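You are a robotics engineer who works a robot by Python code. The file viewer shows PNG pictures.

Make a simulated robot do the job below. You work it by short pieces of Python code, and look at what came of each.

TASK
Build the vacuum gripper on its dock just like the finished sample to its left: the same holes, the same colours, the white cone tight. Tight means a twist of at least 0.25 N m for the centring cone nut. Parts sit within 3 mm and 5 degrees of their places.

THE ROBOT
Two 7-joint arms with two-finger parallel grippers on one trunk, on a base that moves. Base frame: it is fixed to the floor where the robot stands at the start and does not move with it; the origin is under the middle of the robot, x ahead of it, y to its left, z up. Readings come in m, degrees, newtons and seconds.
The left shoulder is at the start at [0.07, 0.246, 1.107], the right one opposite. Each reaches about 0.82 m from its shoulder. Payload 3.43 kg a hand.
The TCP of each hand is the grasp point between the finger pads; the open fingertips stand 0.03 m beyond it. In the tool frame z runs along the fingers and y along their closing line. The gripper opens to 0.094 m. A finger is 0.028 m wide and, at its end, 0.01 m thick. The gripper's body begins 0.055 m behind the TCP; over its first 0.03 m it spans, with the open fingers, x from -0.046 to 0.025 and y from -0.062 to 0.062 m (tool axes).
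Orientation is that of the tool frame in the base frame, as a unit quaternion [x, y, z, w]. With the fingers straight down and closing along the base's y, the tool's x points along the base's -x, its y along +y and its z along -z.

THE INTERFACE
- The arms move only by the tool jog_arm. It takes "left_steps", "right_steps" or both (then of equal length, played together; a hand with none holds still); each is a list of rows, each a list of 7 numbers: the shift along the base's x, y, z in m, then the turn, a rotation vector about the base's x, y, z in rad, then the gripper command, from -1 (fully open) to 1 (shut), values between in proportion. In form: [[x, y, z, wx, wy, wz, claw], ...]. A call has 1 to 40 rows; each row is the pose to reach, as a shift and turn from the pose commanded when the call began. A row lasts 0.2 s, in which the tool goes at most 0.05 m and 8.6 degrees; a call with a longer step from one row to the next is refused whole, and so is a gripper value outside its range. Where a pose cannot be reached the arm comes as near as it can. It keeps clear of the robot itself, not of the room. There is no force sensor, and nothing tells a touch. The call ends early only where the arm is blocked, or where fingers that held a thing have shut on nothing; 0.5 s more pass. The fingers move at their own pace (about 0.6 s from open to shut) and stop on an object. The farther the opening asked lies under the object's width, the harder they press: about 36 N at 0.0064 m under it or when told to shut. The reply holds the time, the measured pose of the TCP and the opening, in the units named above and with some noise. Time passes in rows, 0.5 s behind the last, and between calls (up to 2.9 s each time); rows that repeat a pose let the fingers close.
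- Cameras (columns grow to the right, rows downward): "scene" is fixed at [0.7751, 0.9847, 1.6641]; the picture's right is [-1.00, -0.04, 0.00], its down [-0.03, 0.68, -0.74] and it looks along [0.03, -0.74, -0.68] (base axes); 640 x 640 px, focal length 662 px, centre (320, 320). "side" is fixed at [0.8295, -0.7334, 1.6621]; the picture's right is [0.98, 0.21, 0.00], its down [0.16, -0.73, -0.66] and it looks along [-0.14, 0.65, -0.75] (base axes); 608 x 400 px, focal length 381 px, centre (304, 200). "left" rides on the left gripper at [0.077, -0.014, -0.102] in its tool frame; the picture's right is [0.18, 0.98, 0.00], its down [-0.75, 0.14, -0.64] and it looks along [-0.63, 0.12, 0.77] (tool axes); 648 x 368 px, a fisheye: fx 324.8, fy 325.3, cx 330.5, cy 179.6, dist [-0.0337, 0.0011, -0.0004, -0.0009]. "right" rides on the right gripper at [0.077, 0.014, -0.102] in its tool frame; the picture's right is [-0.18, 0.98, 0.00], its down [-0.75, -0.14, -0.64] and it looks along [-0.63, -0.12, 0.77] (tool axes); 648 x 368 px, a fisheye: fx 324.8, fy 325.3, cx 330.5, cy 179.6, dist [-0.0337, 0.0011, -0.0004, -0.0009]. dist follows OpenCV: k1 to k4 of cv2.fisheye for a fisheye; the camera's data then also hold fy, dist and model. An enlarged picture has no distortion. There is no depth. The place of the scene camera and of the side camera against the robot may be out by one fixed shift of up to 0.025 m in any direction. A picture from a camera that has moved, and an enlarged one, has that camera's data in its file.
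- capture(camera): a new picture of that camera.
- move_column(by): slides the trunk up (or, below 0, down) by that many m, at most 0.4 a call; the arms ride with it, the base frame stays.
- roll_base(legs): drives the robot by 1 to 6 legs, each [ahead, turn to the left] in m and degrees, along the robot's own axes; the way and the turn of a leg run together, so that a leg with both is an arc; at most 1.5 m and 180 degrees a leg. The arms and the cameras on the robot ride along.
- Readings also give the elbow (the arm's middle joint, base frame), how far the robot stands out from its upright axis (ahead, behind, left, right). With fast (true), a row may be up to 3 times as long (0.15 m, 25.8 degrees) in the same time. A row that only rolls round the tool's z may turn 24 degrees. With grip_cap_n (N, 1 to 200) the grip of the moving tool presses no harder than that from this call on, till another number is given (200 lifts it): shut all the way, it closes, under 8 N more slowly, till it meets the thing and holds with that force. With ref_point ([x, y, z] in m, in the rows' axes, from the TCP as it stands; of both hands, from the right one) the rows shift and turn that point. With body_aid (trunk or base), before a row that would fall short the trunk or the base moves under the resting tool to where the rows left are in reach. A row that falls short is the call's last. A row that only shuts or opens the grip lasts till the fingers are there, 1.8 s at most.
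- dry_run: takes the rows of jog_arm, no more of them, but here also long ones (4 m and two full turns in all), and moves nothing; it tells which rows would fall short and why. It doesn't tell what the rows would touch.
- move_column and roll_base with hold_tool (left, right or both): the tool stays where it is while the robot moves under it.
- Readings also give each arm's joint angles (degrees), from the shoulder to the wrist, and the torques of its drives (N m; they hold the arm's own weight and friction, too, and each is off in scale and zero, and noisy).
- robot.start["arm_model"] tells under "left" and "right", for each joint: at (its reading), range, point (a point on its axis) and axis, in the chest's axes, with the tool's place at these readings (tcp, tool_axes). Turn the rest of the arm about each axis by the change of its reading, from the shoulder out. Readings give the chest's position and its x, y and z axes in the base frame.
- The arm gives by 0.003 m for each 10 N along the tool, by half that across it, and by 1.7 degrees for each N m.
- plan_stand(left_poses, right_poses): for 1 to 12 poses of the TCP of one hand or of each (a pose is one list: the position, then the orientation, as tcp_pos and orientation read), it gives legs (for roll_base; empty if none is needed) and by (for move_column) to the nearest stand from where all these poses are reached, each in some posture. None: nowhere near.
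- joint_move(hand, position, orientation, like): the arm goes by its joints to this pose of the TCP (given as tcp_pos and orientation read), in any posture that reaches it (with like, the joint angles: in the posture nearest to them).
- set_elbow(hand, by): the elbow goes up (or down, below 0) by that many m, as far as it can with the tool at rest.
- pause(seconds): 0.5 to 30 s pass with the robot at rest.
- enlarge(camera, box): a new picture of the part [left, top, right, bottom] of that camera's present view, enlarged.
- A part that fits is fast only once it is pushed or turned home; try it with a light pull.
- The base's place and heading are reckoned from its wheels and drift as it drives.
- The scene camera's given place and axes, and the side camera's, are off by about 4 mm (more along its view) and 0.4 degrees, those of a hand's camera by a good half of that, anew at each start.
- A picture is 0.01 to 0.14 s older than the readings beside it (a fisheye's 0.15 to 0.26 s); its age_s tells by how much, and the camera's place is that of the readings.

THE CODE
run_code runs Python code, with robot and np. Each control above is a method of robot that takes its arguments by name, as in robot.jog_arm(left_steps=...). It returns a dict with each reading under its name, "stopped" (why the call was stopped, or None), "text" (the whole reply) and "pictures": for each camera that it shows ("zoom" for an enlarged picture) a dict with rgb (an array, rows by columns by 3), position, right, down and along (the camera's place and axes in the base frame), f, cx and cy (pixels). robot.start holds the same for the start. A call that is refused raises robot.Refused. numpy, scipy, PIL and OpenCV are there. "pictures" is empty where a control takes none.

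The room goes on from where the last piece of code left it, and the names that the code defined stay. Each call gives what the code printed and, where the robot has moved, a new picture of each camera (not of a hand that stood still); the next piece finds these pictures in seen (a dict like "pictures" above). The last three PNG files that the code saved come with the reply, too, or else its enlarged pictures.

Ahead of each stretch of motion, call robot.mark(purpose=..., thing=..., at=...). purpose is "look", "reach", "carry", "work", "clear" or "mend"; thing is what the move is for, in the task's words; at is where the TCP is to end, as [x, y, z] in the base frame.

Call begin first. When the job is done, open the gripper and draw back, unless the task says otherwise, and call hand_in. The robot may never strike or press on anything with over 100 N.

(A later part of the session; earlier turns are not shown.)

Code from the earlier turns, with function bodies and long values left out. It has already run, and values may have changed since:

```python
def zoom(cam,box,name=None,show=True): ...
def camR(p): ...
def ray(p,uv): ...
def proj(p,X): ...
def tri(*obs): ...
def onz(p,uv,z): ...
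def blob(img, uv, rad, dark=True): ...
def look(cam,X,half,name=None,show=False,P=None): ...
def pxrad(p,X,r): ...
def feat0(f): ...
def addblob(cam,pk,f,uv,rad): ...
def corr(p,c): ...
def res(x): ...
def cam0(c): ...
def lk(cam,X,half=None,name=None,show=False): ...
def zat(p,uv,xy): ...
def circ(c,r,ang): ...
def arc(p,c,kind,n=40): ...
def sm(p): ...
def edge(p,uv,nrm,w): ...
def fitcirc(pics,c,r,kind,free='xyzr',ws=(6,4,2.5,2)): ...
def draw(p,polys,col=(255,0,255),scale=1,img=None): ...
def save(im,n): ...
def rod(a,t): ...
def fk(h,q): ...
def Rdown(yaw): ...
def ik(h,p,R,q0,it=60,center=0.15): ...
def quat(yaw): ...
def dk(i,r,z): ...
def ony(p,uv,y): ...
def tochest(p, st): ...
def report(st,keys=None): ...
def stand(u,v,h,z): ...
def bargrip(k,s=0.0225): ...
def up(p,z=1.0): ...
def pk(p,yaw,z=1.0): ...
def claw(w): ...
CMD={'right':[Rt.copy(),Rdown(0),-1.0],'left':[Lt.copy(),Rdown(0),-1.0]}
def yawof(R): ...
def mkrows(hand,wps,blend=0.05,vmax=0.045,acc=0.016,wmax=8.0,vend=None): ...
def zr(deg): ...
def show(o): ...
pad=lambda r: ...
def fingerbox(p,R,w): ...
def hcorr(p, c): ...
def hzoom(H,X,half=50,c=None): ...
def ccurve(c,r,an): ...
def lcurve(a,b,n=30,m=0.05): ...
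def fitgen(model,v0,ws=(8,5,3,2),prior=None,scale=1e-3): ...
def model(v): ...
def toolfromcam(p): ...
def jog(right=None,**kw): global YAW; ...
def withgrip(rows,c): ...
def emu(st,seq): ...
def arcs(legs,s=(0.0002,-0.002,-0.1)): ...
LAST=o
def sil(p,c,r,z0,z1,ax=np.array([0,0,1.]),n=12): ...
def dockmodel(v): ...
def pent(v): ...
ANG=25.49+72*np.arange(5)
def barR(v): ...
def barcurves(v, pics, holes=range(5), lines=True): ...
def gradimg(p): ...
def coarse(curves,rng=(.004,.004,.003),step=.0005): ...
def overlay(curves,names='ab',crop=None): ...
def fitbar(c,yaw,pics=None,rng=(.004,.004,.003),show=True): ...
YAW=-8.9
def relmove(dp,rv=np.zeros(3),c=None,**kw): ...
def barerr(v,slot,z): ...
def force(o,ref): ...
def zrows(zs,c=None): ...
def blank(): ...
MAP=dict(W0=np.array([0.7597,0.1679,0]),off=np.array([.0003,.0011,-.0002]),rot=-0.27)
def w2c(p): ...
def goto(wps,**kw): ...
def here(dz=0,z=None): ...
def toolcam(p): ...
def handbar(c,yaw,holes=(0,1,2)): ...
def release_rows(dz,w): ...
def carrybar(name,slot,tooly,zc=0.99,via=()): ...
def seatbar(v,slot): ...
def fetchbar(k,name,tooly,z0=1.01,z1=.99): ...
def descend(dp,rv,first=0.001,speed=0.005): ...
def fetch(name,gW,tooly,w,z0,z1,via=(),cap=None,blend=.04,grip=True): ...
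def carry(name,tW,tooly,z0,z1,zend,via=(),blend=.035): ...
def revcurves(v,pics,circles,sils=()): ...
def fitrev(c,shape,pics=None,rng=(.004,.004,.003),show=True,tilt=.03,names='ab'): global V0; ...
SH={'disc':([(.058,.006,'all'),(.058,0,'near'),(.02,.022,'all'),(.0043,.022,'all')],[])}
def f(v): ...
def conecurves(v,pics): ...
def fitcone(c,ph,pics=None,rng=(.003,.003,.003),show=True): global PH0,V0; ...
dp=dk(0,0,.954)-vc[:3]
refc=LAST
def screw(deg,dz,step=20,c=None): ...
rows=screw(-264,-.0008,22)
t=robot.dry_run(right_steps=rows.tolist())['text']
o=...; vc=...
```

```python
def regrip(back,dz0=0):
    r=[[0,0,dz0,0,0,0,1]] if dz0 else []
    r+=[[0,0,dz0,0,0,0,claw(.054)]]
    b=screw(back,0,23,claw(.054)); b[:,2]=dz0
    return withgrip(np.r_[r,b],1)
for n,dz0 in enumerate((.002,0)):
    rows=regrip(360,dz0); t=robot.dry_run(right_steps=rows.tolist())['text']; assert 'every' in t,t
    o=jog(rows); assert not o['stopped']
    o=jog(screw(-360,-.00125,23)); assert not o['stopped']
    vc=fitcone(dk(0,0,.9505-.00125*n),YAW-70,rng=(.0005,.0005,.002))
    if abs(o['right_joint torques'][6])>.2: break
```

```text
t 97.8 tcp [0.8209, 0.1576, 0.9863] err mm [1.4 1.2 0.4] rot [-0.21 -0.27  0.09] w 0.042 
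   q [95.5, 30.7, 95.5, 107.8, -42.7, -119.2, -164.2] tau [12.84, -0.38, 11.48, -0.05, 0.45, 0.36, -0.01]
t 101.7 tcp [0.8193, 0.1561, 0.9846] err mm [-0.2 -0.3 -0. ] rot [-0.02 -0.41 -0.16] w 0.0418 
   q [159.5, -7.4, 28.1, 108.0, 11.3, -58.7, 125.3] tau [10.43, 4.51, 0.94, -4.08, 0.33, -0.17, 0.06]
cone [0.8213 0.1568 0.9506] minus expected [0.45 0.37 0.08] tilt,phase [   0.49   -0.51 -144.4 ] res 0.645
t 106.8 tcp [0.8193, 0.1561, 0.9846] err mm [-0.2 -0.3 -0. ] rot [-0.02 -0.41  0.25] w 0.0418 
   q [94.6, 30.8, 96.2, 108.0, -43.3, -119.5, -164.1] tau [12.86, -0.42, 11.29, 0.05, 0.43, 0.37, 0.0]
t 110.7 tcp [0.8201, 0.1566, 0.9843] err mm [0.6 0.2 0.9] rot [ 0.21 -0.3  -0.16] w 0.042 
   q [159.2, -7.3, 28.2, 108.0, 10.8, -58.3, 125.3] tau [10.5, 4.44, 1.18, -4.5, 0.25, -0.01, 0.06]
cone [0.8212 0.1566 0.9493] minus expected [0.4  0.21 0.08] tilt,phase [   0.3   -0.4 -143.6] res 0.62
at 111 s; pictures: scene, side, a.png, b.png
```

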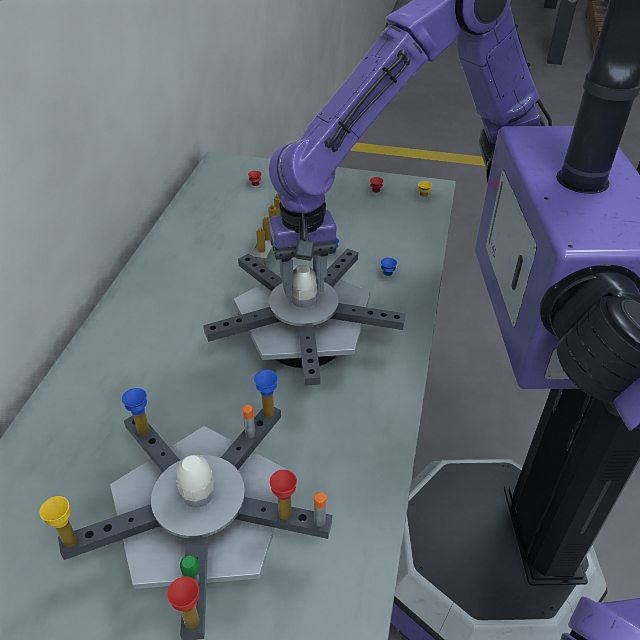

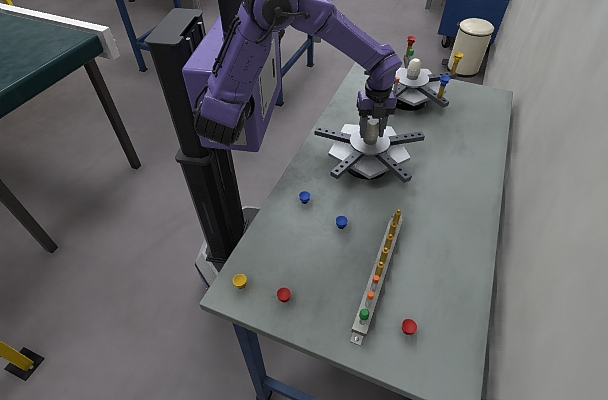

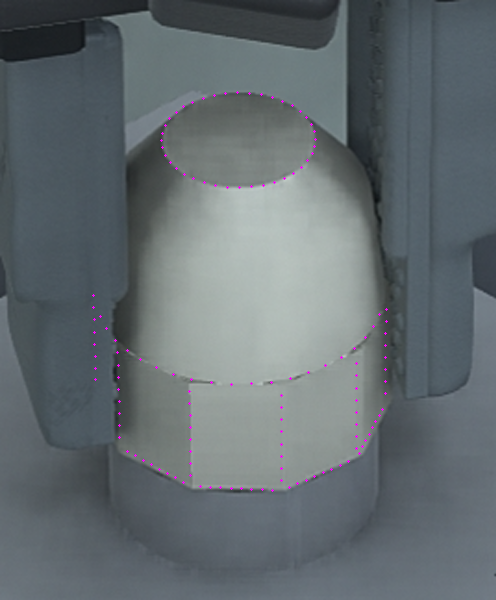

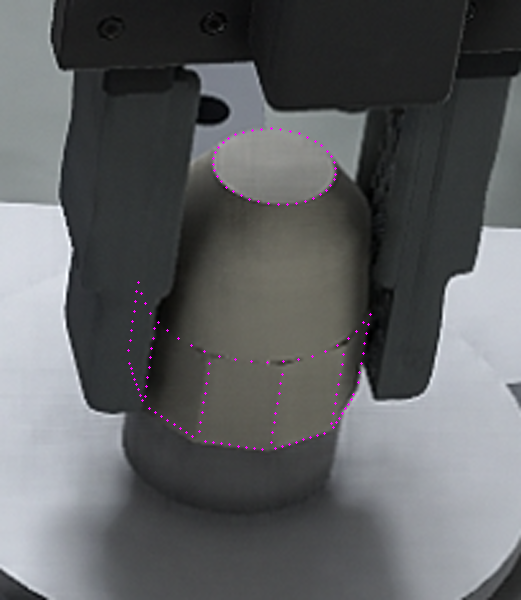

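```python
o=jog(regrip(360),grip_cap_n=22); assert not o['stopped']
o=jog(screw(-265,-.0009,23)); tot=265
while o['right_joint torques'][6]<.2 and tot<385 and not o['stopped']:
    o=jog(screw(-20,-.00007,10)); tot+=20
print(tot)
vc=fitcone(dk(0,0,.9483),YAW-70,rng=(.0005,.0005,.001))
```

```text
t 115.4 tcp [0.8202, 0.1563, 0.9848] err mm [ 0.7 -0.1  1.4] rot [-0.05 -0.25 -0.  ] w 0.0425 
   q [94.0, 30.9, 96.7, 108.0, -43.4, -120.0, -163.6] tau [13.09, -0.88, 11.57, 0.0, 0.37, 0.2, 0.05]
t 118.8 tcp [0.8219, 0.1574, 0.9835] err mm [2.4 1.  1. ] rot [ 0.49 -0.14 -0.57] w 0.0419 
   q [145.0, 12.4, 43.5, 107.8, -19.2, -67.8, 57.9] tau [11.81, 2.17, 3.85, -3.11, -0.04, -1.3, 0.06]
t 119.9 tcp [0.8219, 0.1569, 0.9834] err mm [2.4 0.5 1. ] rot [ 0.34 -0.11 -0.39] w 0.0419 
   q [148.0, 9.0, 40.1, 107.9, -14.7, -64.8, 72.9] tau [11.85, 3.43, 2.86, -3.32, -0.18, -1.12, 0.07]
t 120.8 tcp [0.8206, 0.1574, 0.9832] err mm [1.1 1.  0.9] rot [ 0.19 -0.26 -0.43] w 0.0419 
   q [151.7, 4.4, 36.2, 108.0, -8.1, -61.8, 86.5] tau [11.43, 3.28, 2.44, -3.7, 0.02, -0.59, 0.06]
t 121.8 tcp [0.8203, 0.1569, 0.9831] err mm [0.8 0.5 0.8] rot [ 0.29 -0.22 -0.  ] w 0.0419 
   q [154.5, 0.4, 33.1, 108.1, -1.8, -59.8, 100.5] tau [11.19, 3.73, 1.26, -4.04, -0.06, -0.59, 0.05]
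t 122.7 tcp [0.8202, 0.1555, 0.9832] err mm [ 0.7 -0.9  1. ] rot [ 0.19 -0.37  0.23] w 0.0419 
   q [157.1, -3.7, 30.4, 108.0, 4.8, -58.8, 114.8] tau [10.55, 4.2, 2.07, -4.12, 0.21, 0.12, 0.05]
t 123.7 tcp [0.8195, 0.1565, 0.9816] err mm [-0.   0.1 -0.5] rot [ 0.12 -0.4   0.18] w 0.0419 
   q [159.7, -8.4, 27.5, 108.1, 12.5, -58.1, 128.6] tau [9.28, 4.09, 0.5, -3.54, 0.25, -0.06, 0.11]
t 124.8 tcp [0.8196, 0.1573, 0.9841] err mm [0.1 0.9 2. ] rot [ 0.05 -0.41  0.23] w 0.0413 
   q [160.8, -10.5, 26.4, 108.2, 15.9, -58.0, 146.0] tau [8.33, 4.81, -0.41, -3.35, 0.29, -0.46, 0.17]
385
cone [0.8201 0.1563 0.948 ] minus expected [-0.7  -0.11 -0.3 ] tilt,phase [  -0.04    0.83 -165.22] res 0.765
at 125 s; pictures: scene, right, side, a.png, b.png
```

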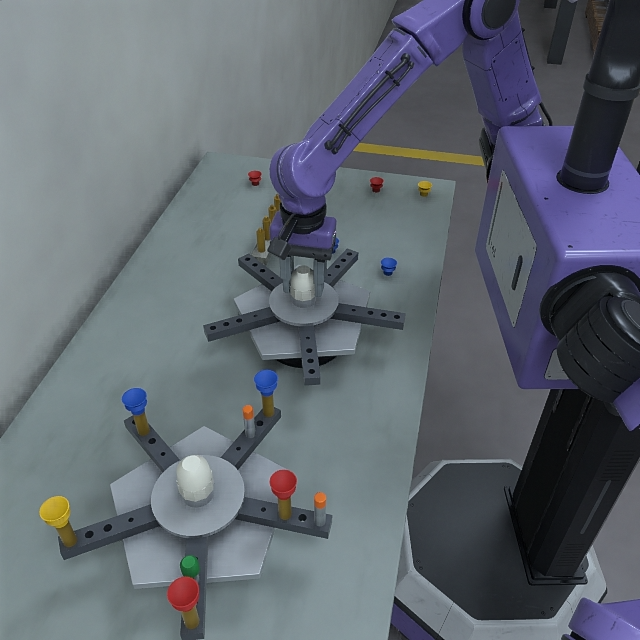

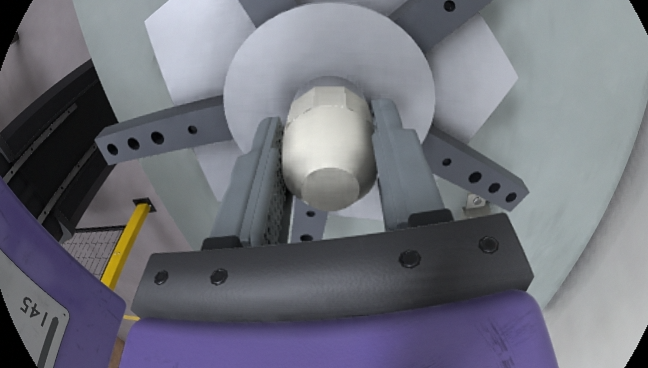

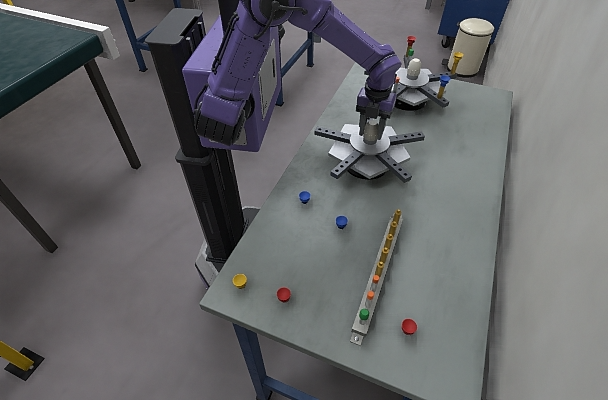

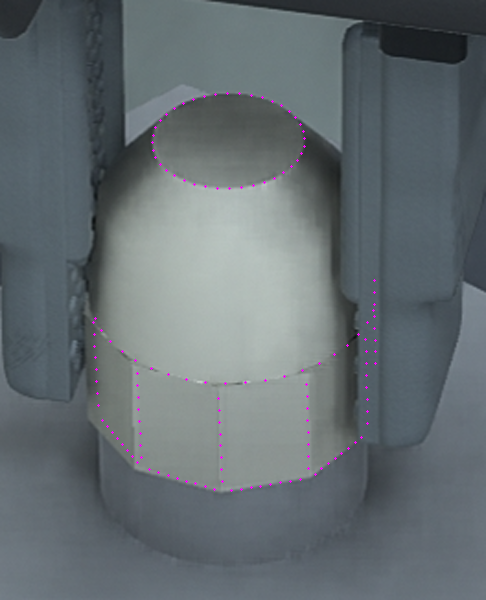

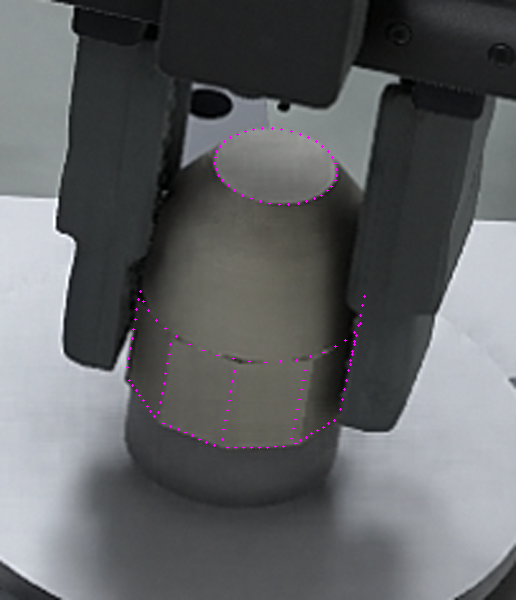

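```python
print([l for l in LAST['text'].split('\n') if 'allow' in l])
def conephase():
    z_=toolcam(zoom('right',[250,60,410,220]))
    global V0,PH0
    c=CMD['right'][0]-[0,0,.0345]; best=None
    for ph in np.arange(-88,-51,4):
        V0=c;PH0=np.radians(YAW+ph+conephase.k)
        v=np.r_[c,0,0,PH0]; v[:3]+=coarse(conecurves(v,[z_]),(.003,.003,0),.0002)
        v,e=fitgen(lambda y:conecurves(y,[z_]),v,ws=(8,4,2),prior=np.array([.01,.01,.002,.01,.01,.2]))
        sc=np.mean([x[1] for x in e if x[0]])
        if best is None or sc<best[0]: best=(sc,v)
    print('phase in hand',np.degrees(best[1][5])-YAW,best[0]); overlay(conecurves(best[1],[z_]),'c')
conephase.k=0
o=jog(screw(-10,0,5),grip_cap_n=200)
if o['right_joint torques'][6]<.5: o=jog(screw(-10,0,5))
vc=fitcone(dk(0,0,.9482),YAW-64,rng=(.0005,.0005,.001))
zoom('right',[250,60,410,220],'c')
```

```text
["right joints allow a turn about the tool's z of: [30.0, -360.0]"]
t 125.8 tcp [0.8195, 0.1574, 0.9841] err mm [-0.  1.  2.] rot [ 0.01 -0.41  0.76] w 0.0415 
   q [161.5, -11.9, 25.6, 108.1, 18.2, -58.2, 153.8] tau [9.7, 5.24, -2.46, -4.52, 0.05, -0.47, 0.3]
t 126.6 tcp [0.8174, 0.1565, 0.9826] err mm [-2.1  0.1  0.5] rot [ 0.02 -0.26  1.16] w 0.0408 
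   q [162.5, -13.9, 24.3, 108.2, 21.9, -58.4, 160.8] tau [10.41, 5.63, -3.14, -4.83, 0.1, 0.19, 0.4]
cone [0.8212 0.1565 0.9479] minus expected [ 0.4   0.05 -0.27] tilt,phase [   0.17   -0.5  -179.26] res 0.79
at 127 s; pictures: scene, right, side, a.png, b.png, c.png
```

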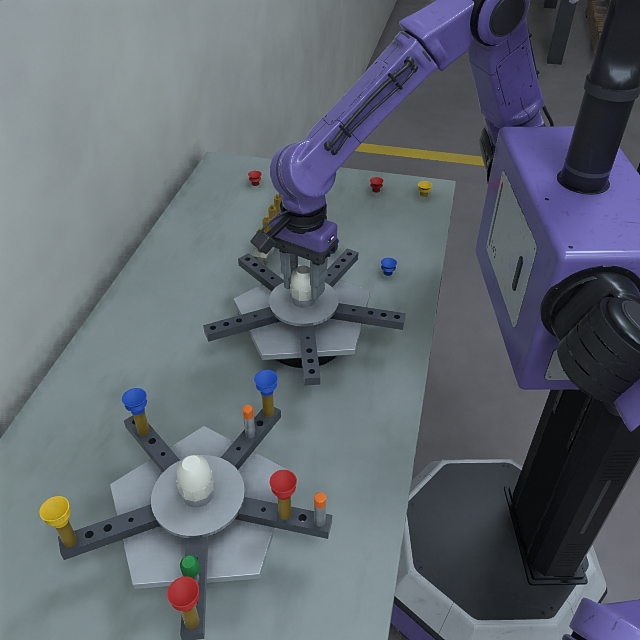

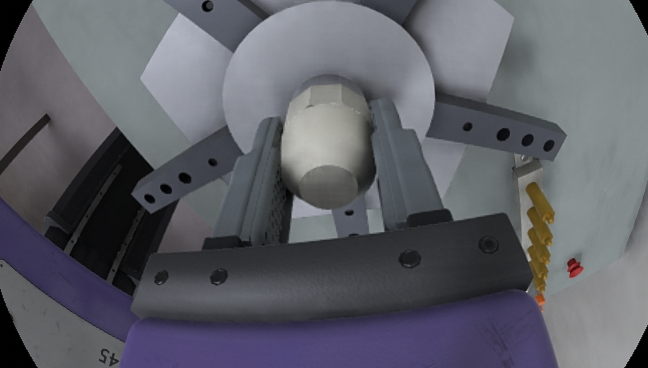

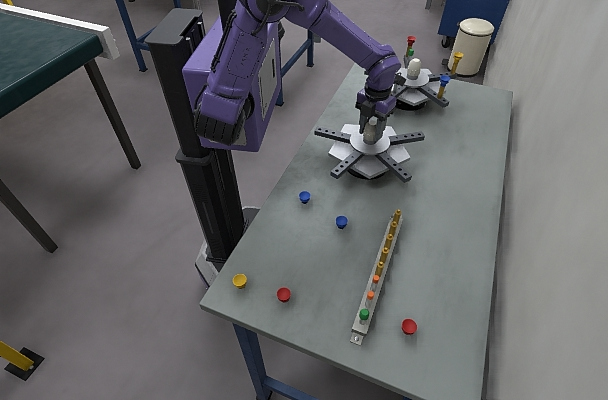

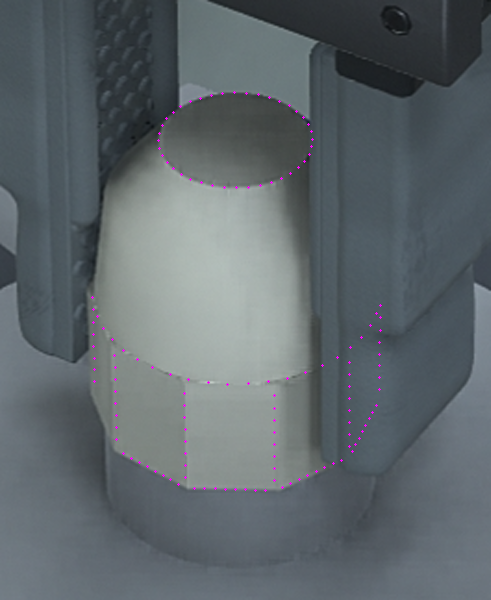

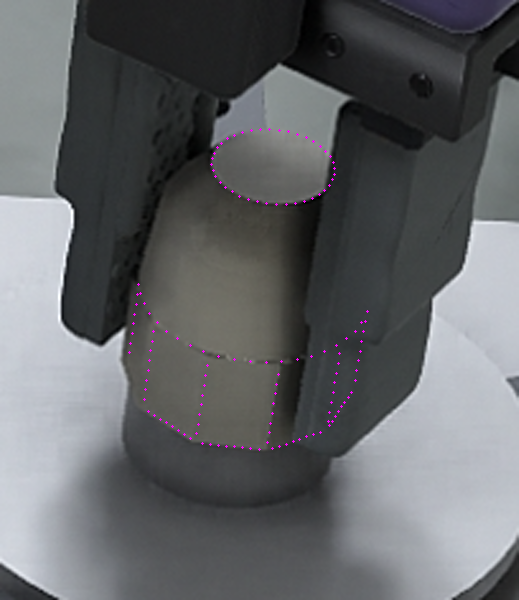

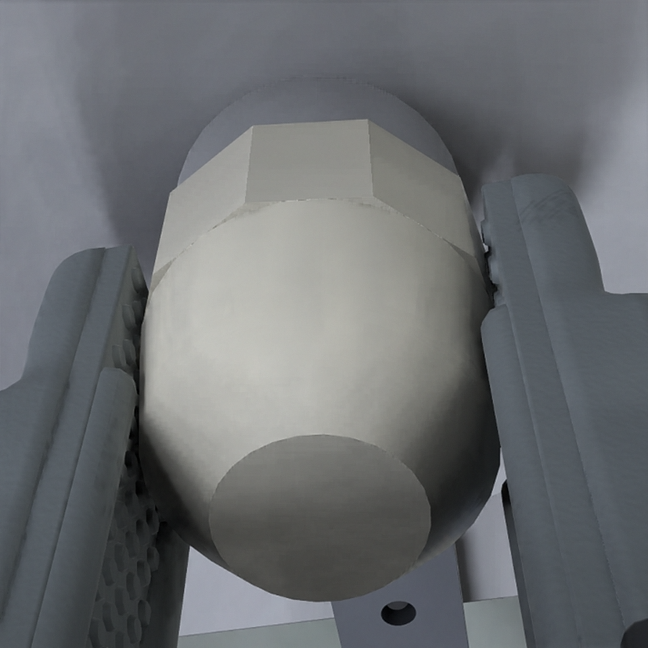

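```python
rows=screw(-8,0,4); t=robot.dry_run(right_steps=rows.tolist())['text']; print(t)
if 'every' in t:
    o=jog(rows)
    vc=fitcone(dk(0,0,.948),-185,rng=(.0005,.0005,.001))
```

```text
every row is in reach
t 127.5 tcp [0.8171, 0.1567, 0.9826] err mm [-2.4  0.3  0.5] rot [ 0.05 -0.1   1.31] w 0.0405 
   q [163.2, -15.7, 23.4, 108.1, 24.9, -58.9, 166.6] tau [10.48, 5.81, -3.81, -5.43, 0.31, 0.92, 0.52]
cone [0.8212 0.1565 0.9479] minus expected [ 0.41  0.11 -0.08] tilt,phase [   0.14   -0.53 -185.14] res 0.775
at 128 s; pictures: scene, right, side, a.png, b.png
```

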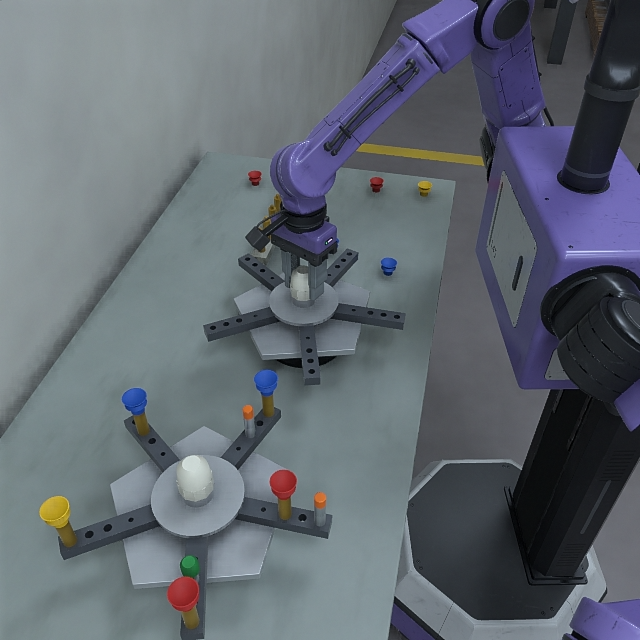

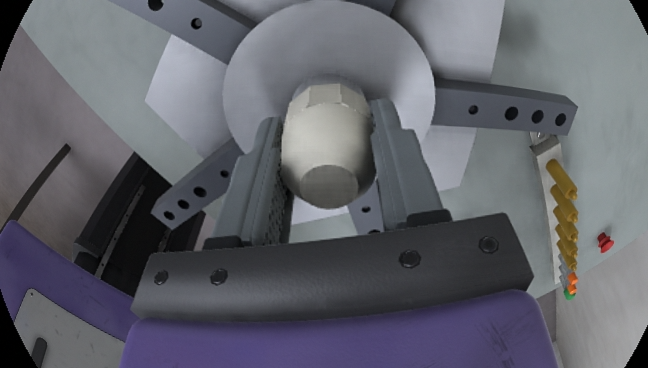

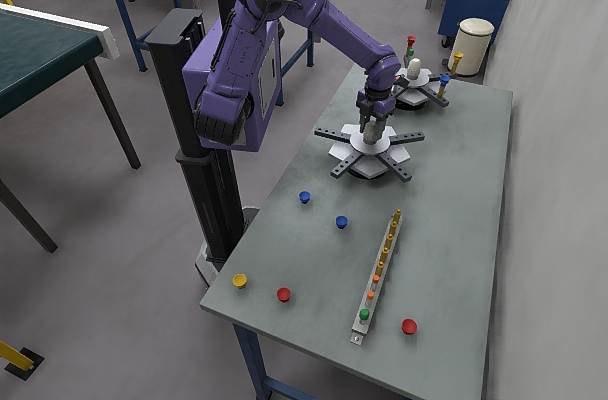

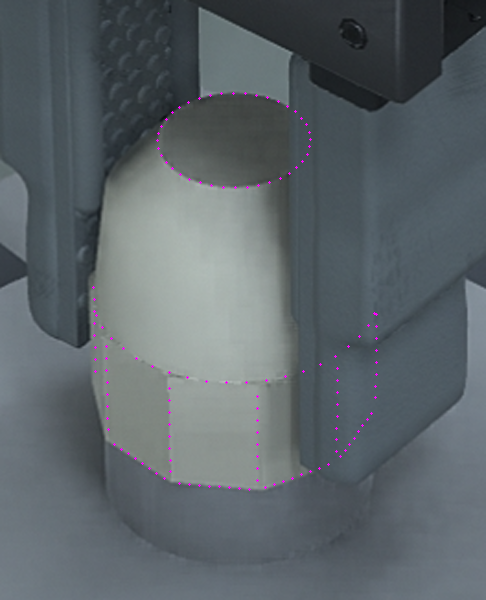

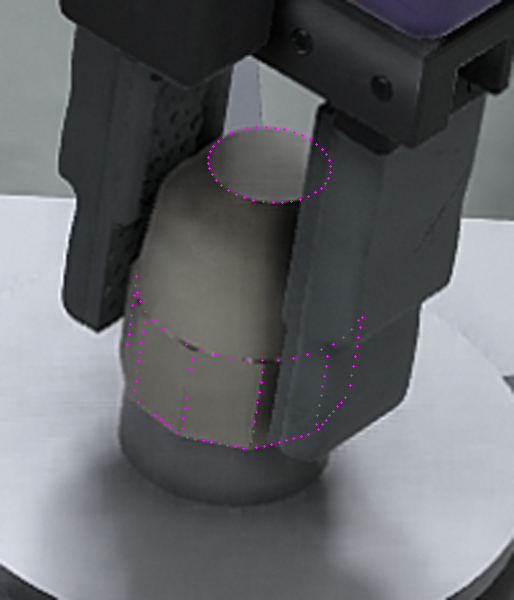

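```python
def fetch(name,gW,tooly,w,z0,z1,via=(),cap=None,blend=.04,grip=True,wmax=8,open_w=None):
    g=w2c(gW); y=tooly+MAP['rot']
    rows=goto([(here(z=z0),None,None)]+list(via)+[(up(g,z1),y,claw(w)),(g,y,None)],blend=blend,vend=.004,wmax=wmax)
    if grip: rows=withgrip(rows,1)
    t=robot.dry_run(right_steps=rows.tolist())['text']; assert 'every' in t,t
    robot.mark(purpose='reach',thing=name,at=g.tolist())
    o=jog(rows,**({'grip_cap_n':cap} if cap else {})); assert not o['stopped']
    return o
def letgo(name,w,dz=0):
    robot.mark(purpose='clear',thing=name,at=here(.06).tolist())
    return jog(release_rows(dz,w) if dz else np.array([[0,0,0,0,0,0,claw(w)]]),quiet=True)
RK=np.array([[0.9201,-0.0754],[0.9124,-0.1167],[0.9047,-0.158],[0.8971,-0.1993],[0.8894,-0.2406],[0.8817,-0.2819],[0.8741,-0.3232],[0.8664,-0.3645]])
o=letgo('white cone nut',.058); print(o['right_joint torques'])
o=fetch('first brass stem',np.r_[RK[0],.906],79.5,.036,1.055,1.01,blend=[.02,.04],wmax=15)
BARS=[fitbar(dk(i,.0625,.926),ANG[i],rng=(.001,.001,.001),show=False) for i in range(5)]
vc=fitcone(dk(0,0,.948),-185,rng=(.0005,.0005,.001)); CONE_DONE=vc
zoom('right',[250,40,410,200],'c')
```

```text
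[10.19, 5.56, -2.16, -4.71, 0.08, -0.04, 0.04]
Traceback (most recent call last):
  File "code52", line 15, in <module>
    o=fetch('first brass stem',np.r_[RK[0],.906],79.5,.036,1.055,1.01,blend=[.02,.04],wmax=15)
  File "code52", line 8, in fetch
    o=jog(rows,**({'grip_cap_n':cap} if cap else {})); assert not o['stopped']
  File "code26", line 13, in jog
    o=_jog(right=right,**kw)
  File "code19", line 36, in jog
    out=robot.jog_arm(**a,**kw); LAST=out
Refused: row 4 steps farther than a row can; nothing moved
at 128 s; pictures: scene, right, side
```

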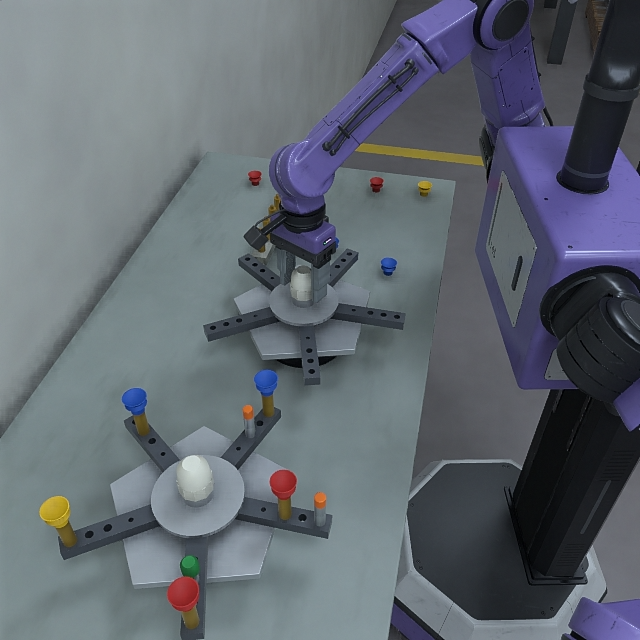

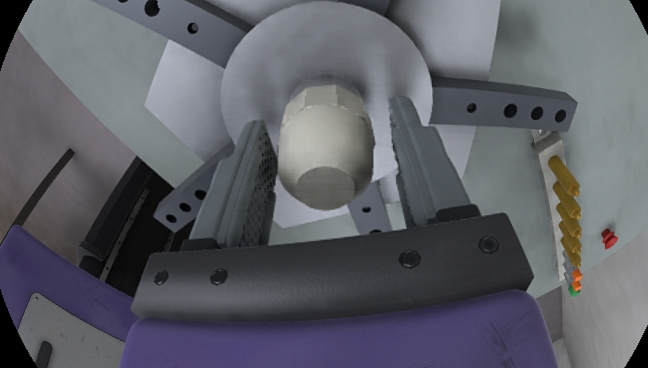

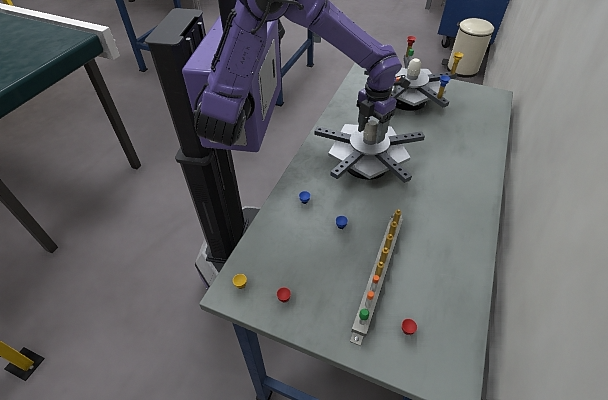

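```python
g=w2c(np.r_[RK[0],.906])
rows=withgrip(goto([(here(z=1.055),YAW+25,None),(up(g,.98),79.35,claw(.036)),(g,79.35,None)],blend=[.025,.035],vend=.004,wmax=8.4),1)
t=robot.dry_run(right_steps=rows.tolist())['text']; assert 'every' in t,t
robot.mark(purpose='reach',thing='first brass stem',at=g.tolist())
o=jog(rows)
BARS=[fitbar(dk(i,.0625,.926),ANG[i],rng=(.001,.001,.001),show=False) for i in range(5)]
vc=fitcone(dk(0,0,.948),-185,rng=(.0005,.0005,.001)); CONE_DONE=vc
zoom('right',[250,40,410,200],'c')
```

```text
t 134.8 tcp [0.9178, -0.075, 0.9067] err mm [-2.  -0.3  0.9] rot [ 0.1   0.23 -0.22] w 0.0148 
   q [125.4, 49.9, 42.7, 99.4, -46.2, -82.1, -15.7] tau [12.58, -4.01, 10.71, -2.05, 0.04, 0.14, -0.01]
bar [0.8774 0.1835 0.926 ] yaw,pitch,roll [25.49  0.23 -0.21] res 0.355
bar [0.8126 0.2187 0.926 ] yaw,pitch,roll [97.82  0.22 -0.23] res 0.31
bar [0.7596 0.1679 0.9259] yaw,pitch,roll [169.8    0.19  -0.12] res 0.345
bar [0.7909 0.1001 0.9252] yaw,pitch,roll [241.49   0.26   0.14] res 0.405
bar [0.864  0.1115 0.9263] yaw,pitch,roll [313.52   0.01   0.13] res 0.935
cone [0.8208 0.157  0.948 ] minus expected [-0.01  0.6   0.01] tilt,phase [   0.59   -0.06 -184.81] res 1.55
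at 135 s; pictures: scene, right, side, a.png, b.png, c.png
```

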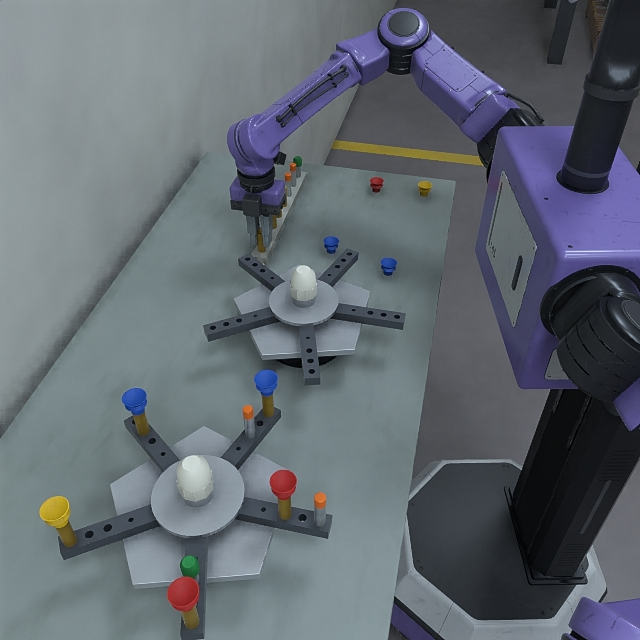

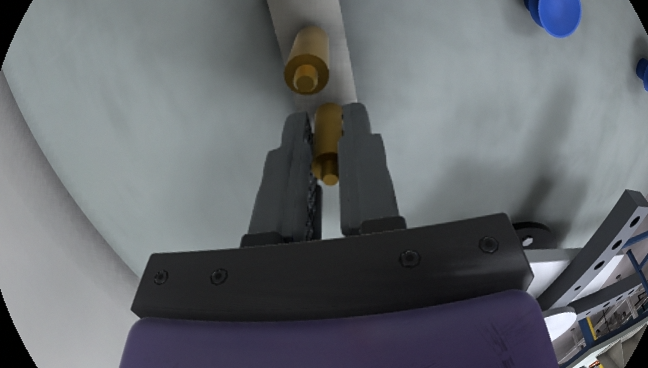

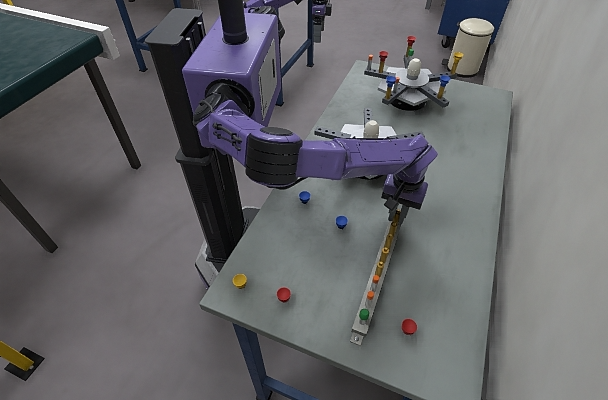

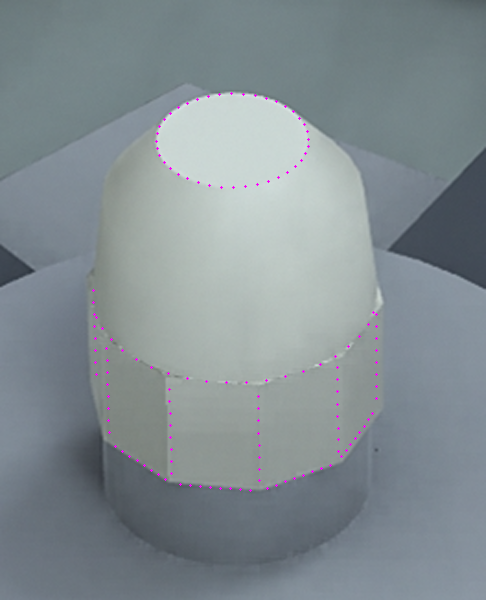

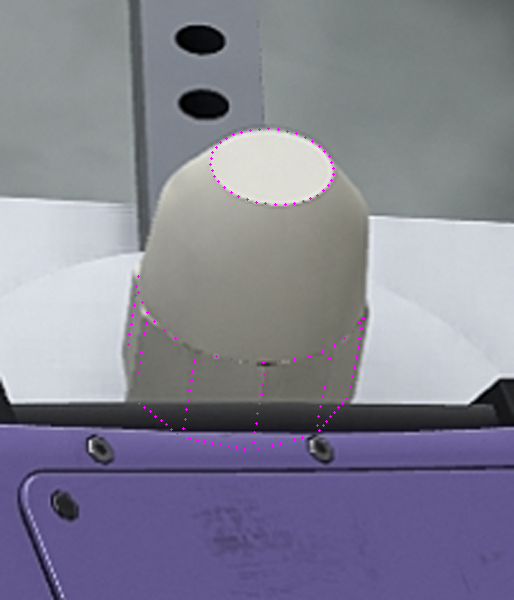

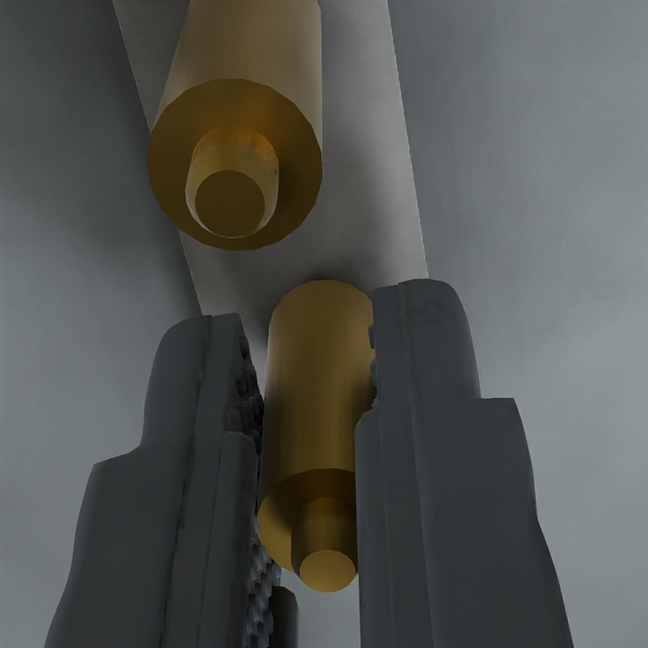

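```python
BP=[(.8774,.1835,25.51),(.8126,.2186,97.82),(.7596,.1679,169.78),(.7910,.1011,241.45),(.8641,.1112,313.56)]
def hole(i,r,dz=0):
    x,y,a=BP[i]; s_=r-.0625; return np.array([x+s_*np.cos(np.radians(a)),y+s_*np.sin(np.radians(a)),.926-s_*.0042+dz])
SH['stem']=([(.008,0,'near'),(.008,.045,'near'),(.0025,.053,'all')],[(.008,.001,.043),(.004,.046,.050)])
carry('first brass stem',hole(1,.157,.022+.0485),85,1.06,1.075,.974,via=[(w2c([.88,.08,1.075]),82,None)],blend=[.05,.05,.035])
vs=fitrev(hole(1,.157,.022),SH['stem'])
```

```text
t 138.7 tcp [0.8001, 0.3125, 0.9957] err mm [-0.3 -0.7 -0.2] rot [ 0.33  0.15 -0.2 ] w 0.0148 
   q [132.0, -6.5, 60.6, 84.1, -17.4, -81.3, 11.4] tau [11.96, 6.42, 7.04, -4.11, -0.05, 0.09, -0.02]
part [0.7999 0.3128 0.9487] minus expected [0.19 0.61 1.09] tilt [0.21 0.05] res 0.64
at 139 s; pictures: scene, right, side, a.png, b.png
```

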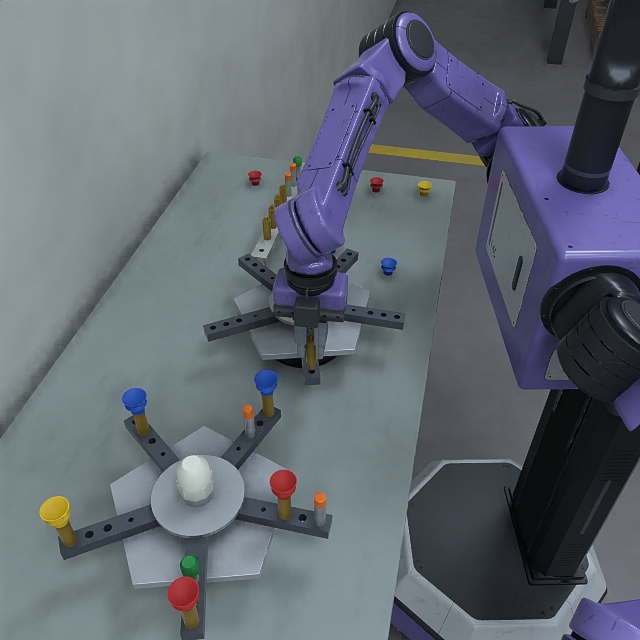

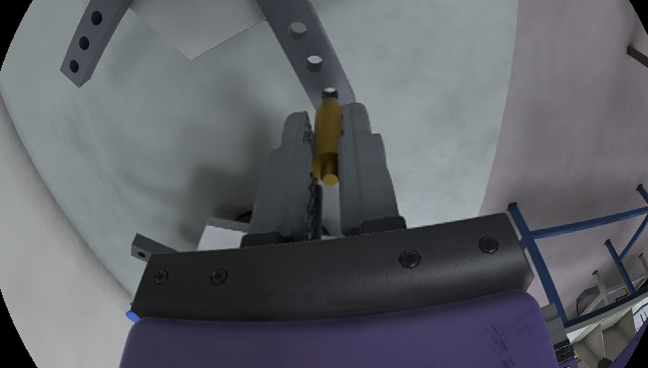

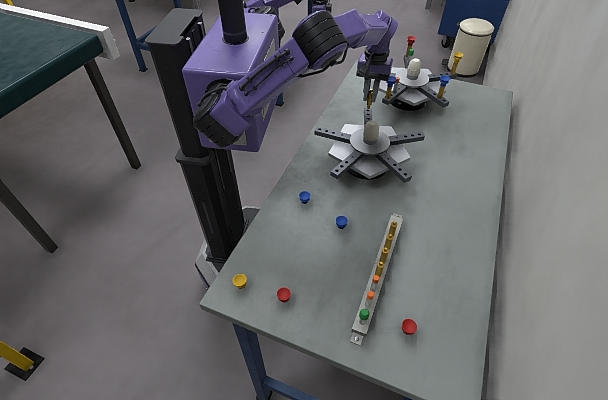

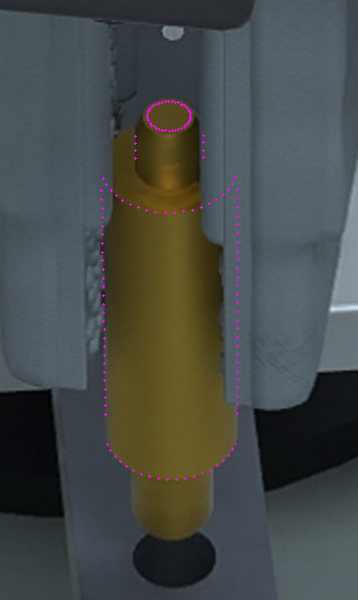

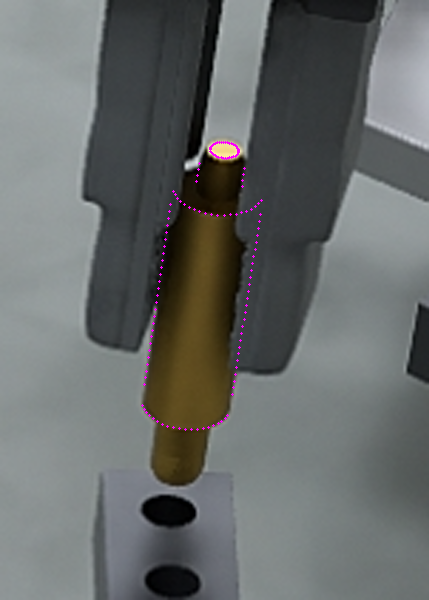

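```python
SH['stem']=([(.008,0,'near'),(.008,.045,'near'),(.0027,.053,'all')],[(.008,.001,.022),(.004,.046,.050),(.005,-.011,-.006)])
SH['stemin']=([(.008,0,'near'),(.008,.045,'near'),(.0027,.053,'all')],[(.008,.001,.022),(.004,.046,.050)])
vs=fitrev(vs[:3],SH['stem'],fitrev.pics,rng=(.001,.001,.001),show=False)
ref=LAST; T=hole(1,.157)
o=jog(descend(T+[0,0,.006]-vs[:3],np.zeros(3),first=.004,speed=.006)); F=force(o,ref); print(F)
if F[2]<8:
    robot.mark(purpose='work',thing='first brass stem',at=here(-.006).tolist())
    o=jog(zrows([-3,-6,-8])); print(force(o,ref))
vs=fitrev(T+[0,0,.003],SH['stemin'],rng=(.001,.001,.005))
```

```text
part [0.7999 0.3128 0.9487] minus expected [-0.01 -0.03 -0.03] tilt [0.16 0.17] res 0.275
t 140.1 tcp [0.8001, 0.3121, 0.9797] err mm [-0.1 -0.5  0.9] rot [ 0.25  0.23 -0.12] w 0.0148 
   q [130.5, -7.1, 59.4, 84.4, -18.9, -79.0, 10.7] tau [12.26, 5.81, 6.07, -4.97, -0.46, 0.12, -0.02]
[-2.8499 -0.4832  1.3397]
t 140.9 tcp [0.8008, 0.3128, 0.9739] err mm [0.6 0.2 3.1] rot [ 0.25  0.07 -0.12] w 0.0148 
   q [130.3, -7.4, 59.0, 84.8, -19.7, -77.9, 10.6] tau [11.34, 4.6, 5.12, -3.61, -0.2, 0.16, 0.02]
[-1.667  -0.5294  5.4067]
part [0.8012 0.3122 0.9257] minus expected [ 1.46  0.02 -2.94] tilt [0.28 0.21] res 0.435
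at 141 s; pictures: scene, right, side, a.png, b.png
```

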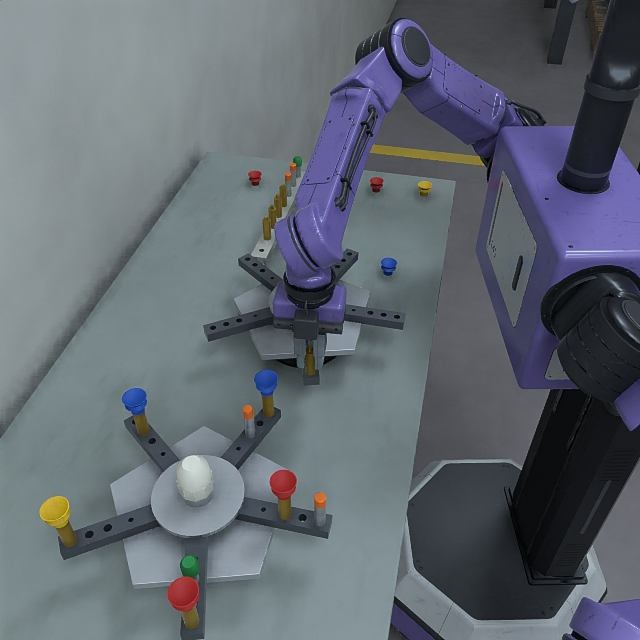

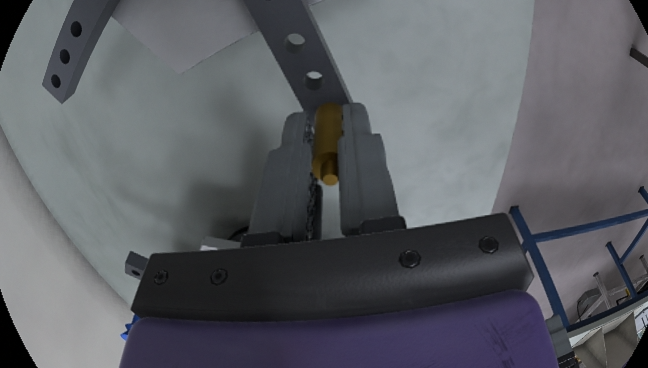

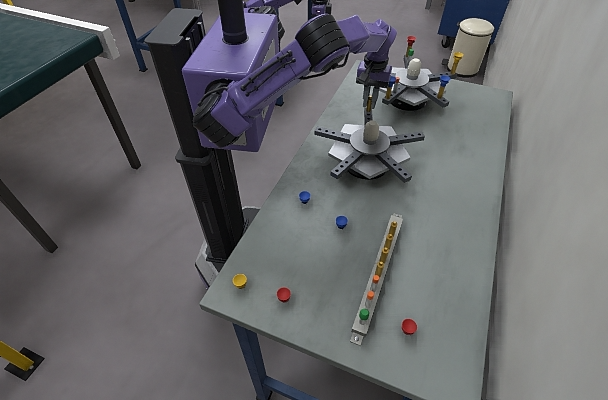

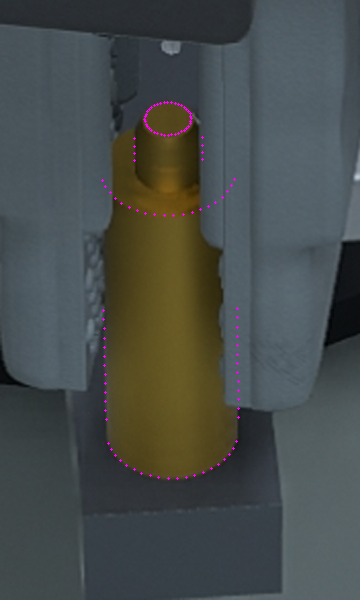

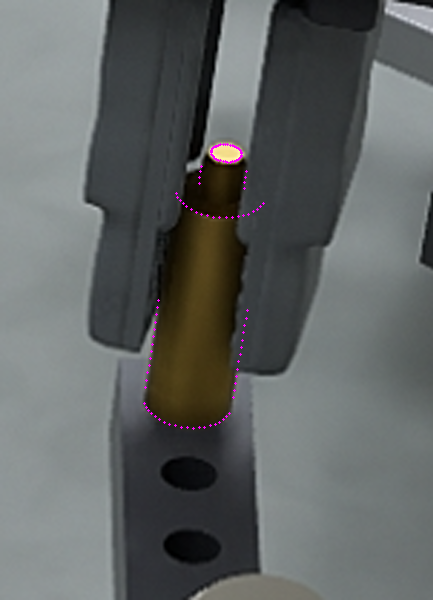

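```python
o=jog(zrows([-2,-4])); print(force(o,ref))
vs=fitrev(T,SH['stemin'],rng=(.002,.001,.002),show=False)
o=jog(zrows([3,6,7.5])); print(force(o,ref))
vs=fitrev(T,SH['stemin'],rng=(.002,.001,.002))
vb=fitbar(dk(1,.0625,.926),97.3,rng=(.001,.001,.001),show=False)
```

```text
t 141.6 tcp [0.8007, 0.3126, 0.9738] err mm [ 0.5 -0.   7. ] rot [ 0.4 -0.1 -0.2] w 0.0148 
   q [130.3, -7.3, 58.9, 85.0, -19.9, -77.5, 10.5] tau [8.15, 3.42, 2.25, -1.97, -0.28, -0.16, -0.01]
[-2.2928  1.2957 13.4058]
part [0.8012 0.3123 0.9256] minus expected [1.46 0.07 0.02] tilt [0.43 0.11] res 0.375
t 142.4 tcp [0.8009, 0.3128, 0.974] err mm [ 0.7  0.2 -0.3] rot [ 0.17  0.15 -0.2 ] w 0.0148 
   q [130.4, -7.4, 58.9, 84.8, -19.4, -78.0, 10.6] tau [13.12, 5.91, 7.4, -4.49, -0.03, -0.1, -0.01]
[ 0.5853  0.943  -2.2957]
part [0.8012 0.3123 0.9257] minus expected [1.45 0.05 0.11] tilt [0.23 0.21] res 0.36
bar [0.8127 0.2187 0.9253] yaw,pitch,roll [97.17 -0.31  0.04] res 0.495
at 142 s; pictures: scene, side, a.png, b.png
```

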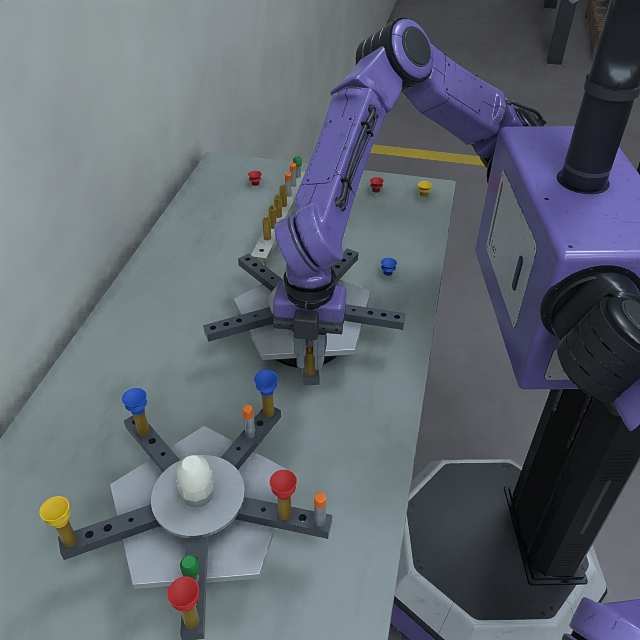

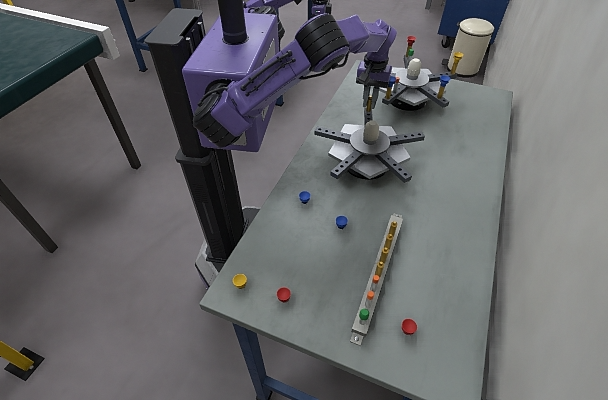

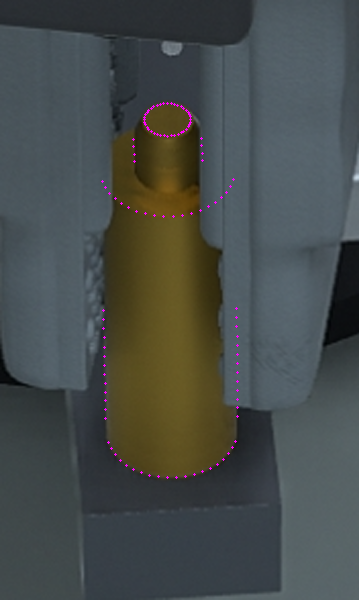

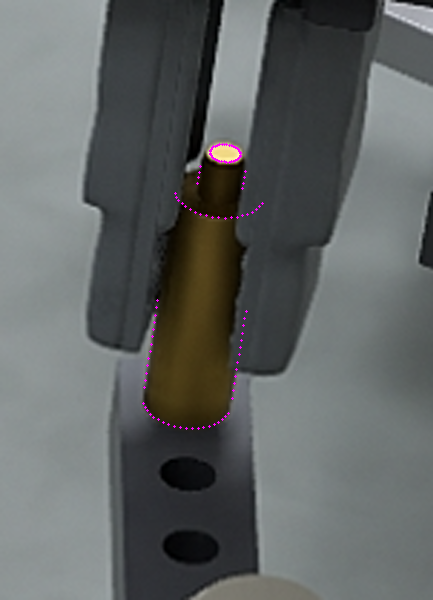

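```python
o=jog(zrows([1])); print(force(o,ref))
vs=fitrev(T,SH['stemin'],rng=(.002,.001,.002))
```

```text
t 143.2 tcp [0.8001, 0.3135, 0.9747] err mm [-0.1  0.9 -0.6] rot [ 0.17  0.15 -0.2 ] w 0.0148 
   q [130.7, -7.3, 59.0, 85.0, -19.4, -77.9, 10.6] tau [12.08, 6.33, 7.07, -3.98, 0.0, -0.06, -0.01]
[ 0.6536  0.866  -0.5877]
part [0.8006 0.3124 0.9274] minus expected [0.83 0.13 1.8 ] tilt [0.28 0.18] res 0.42500000000000004
at 143 s; pictures: scene, side, a.png, b.png
```

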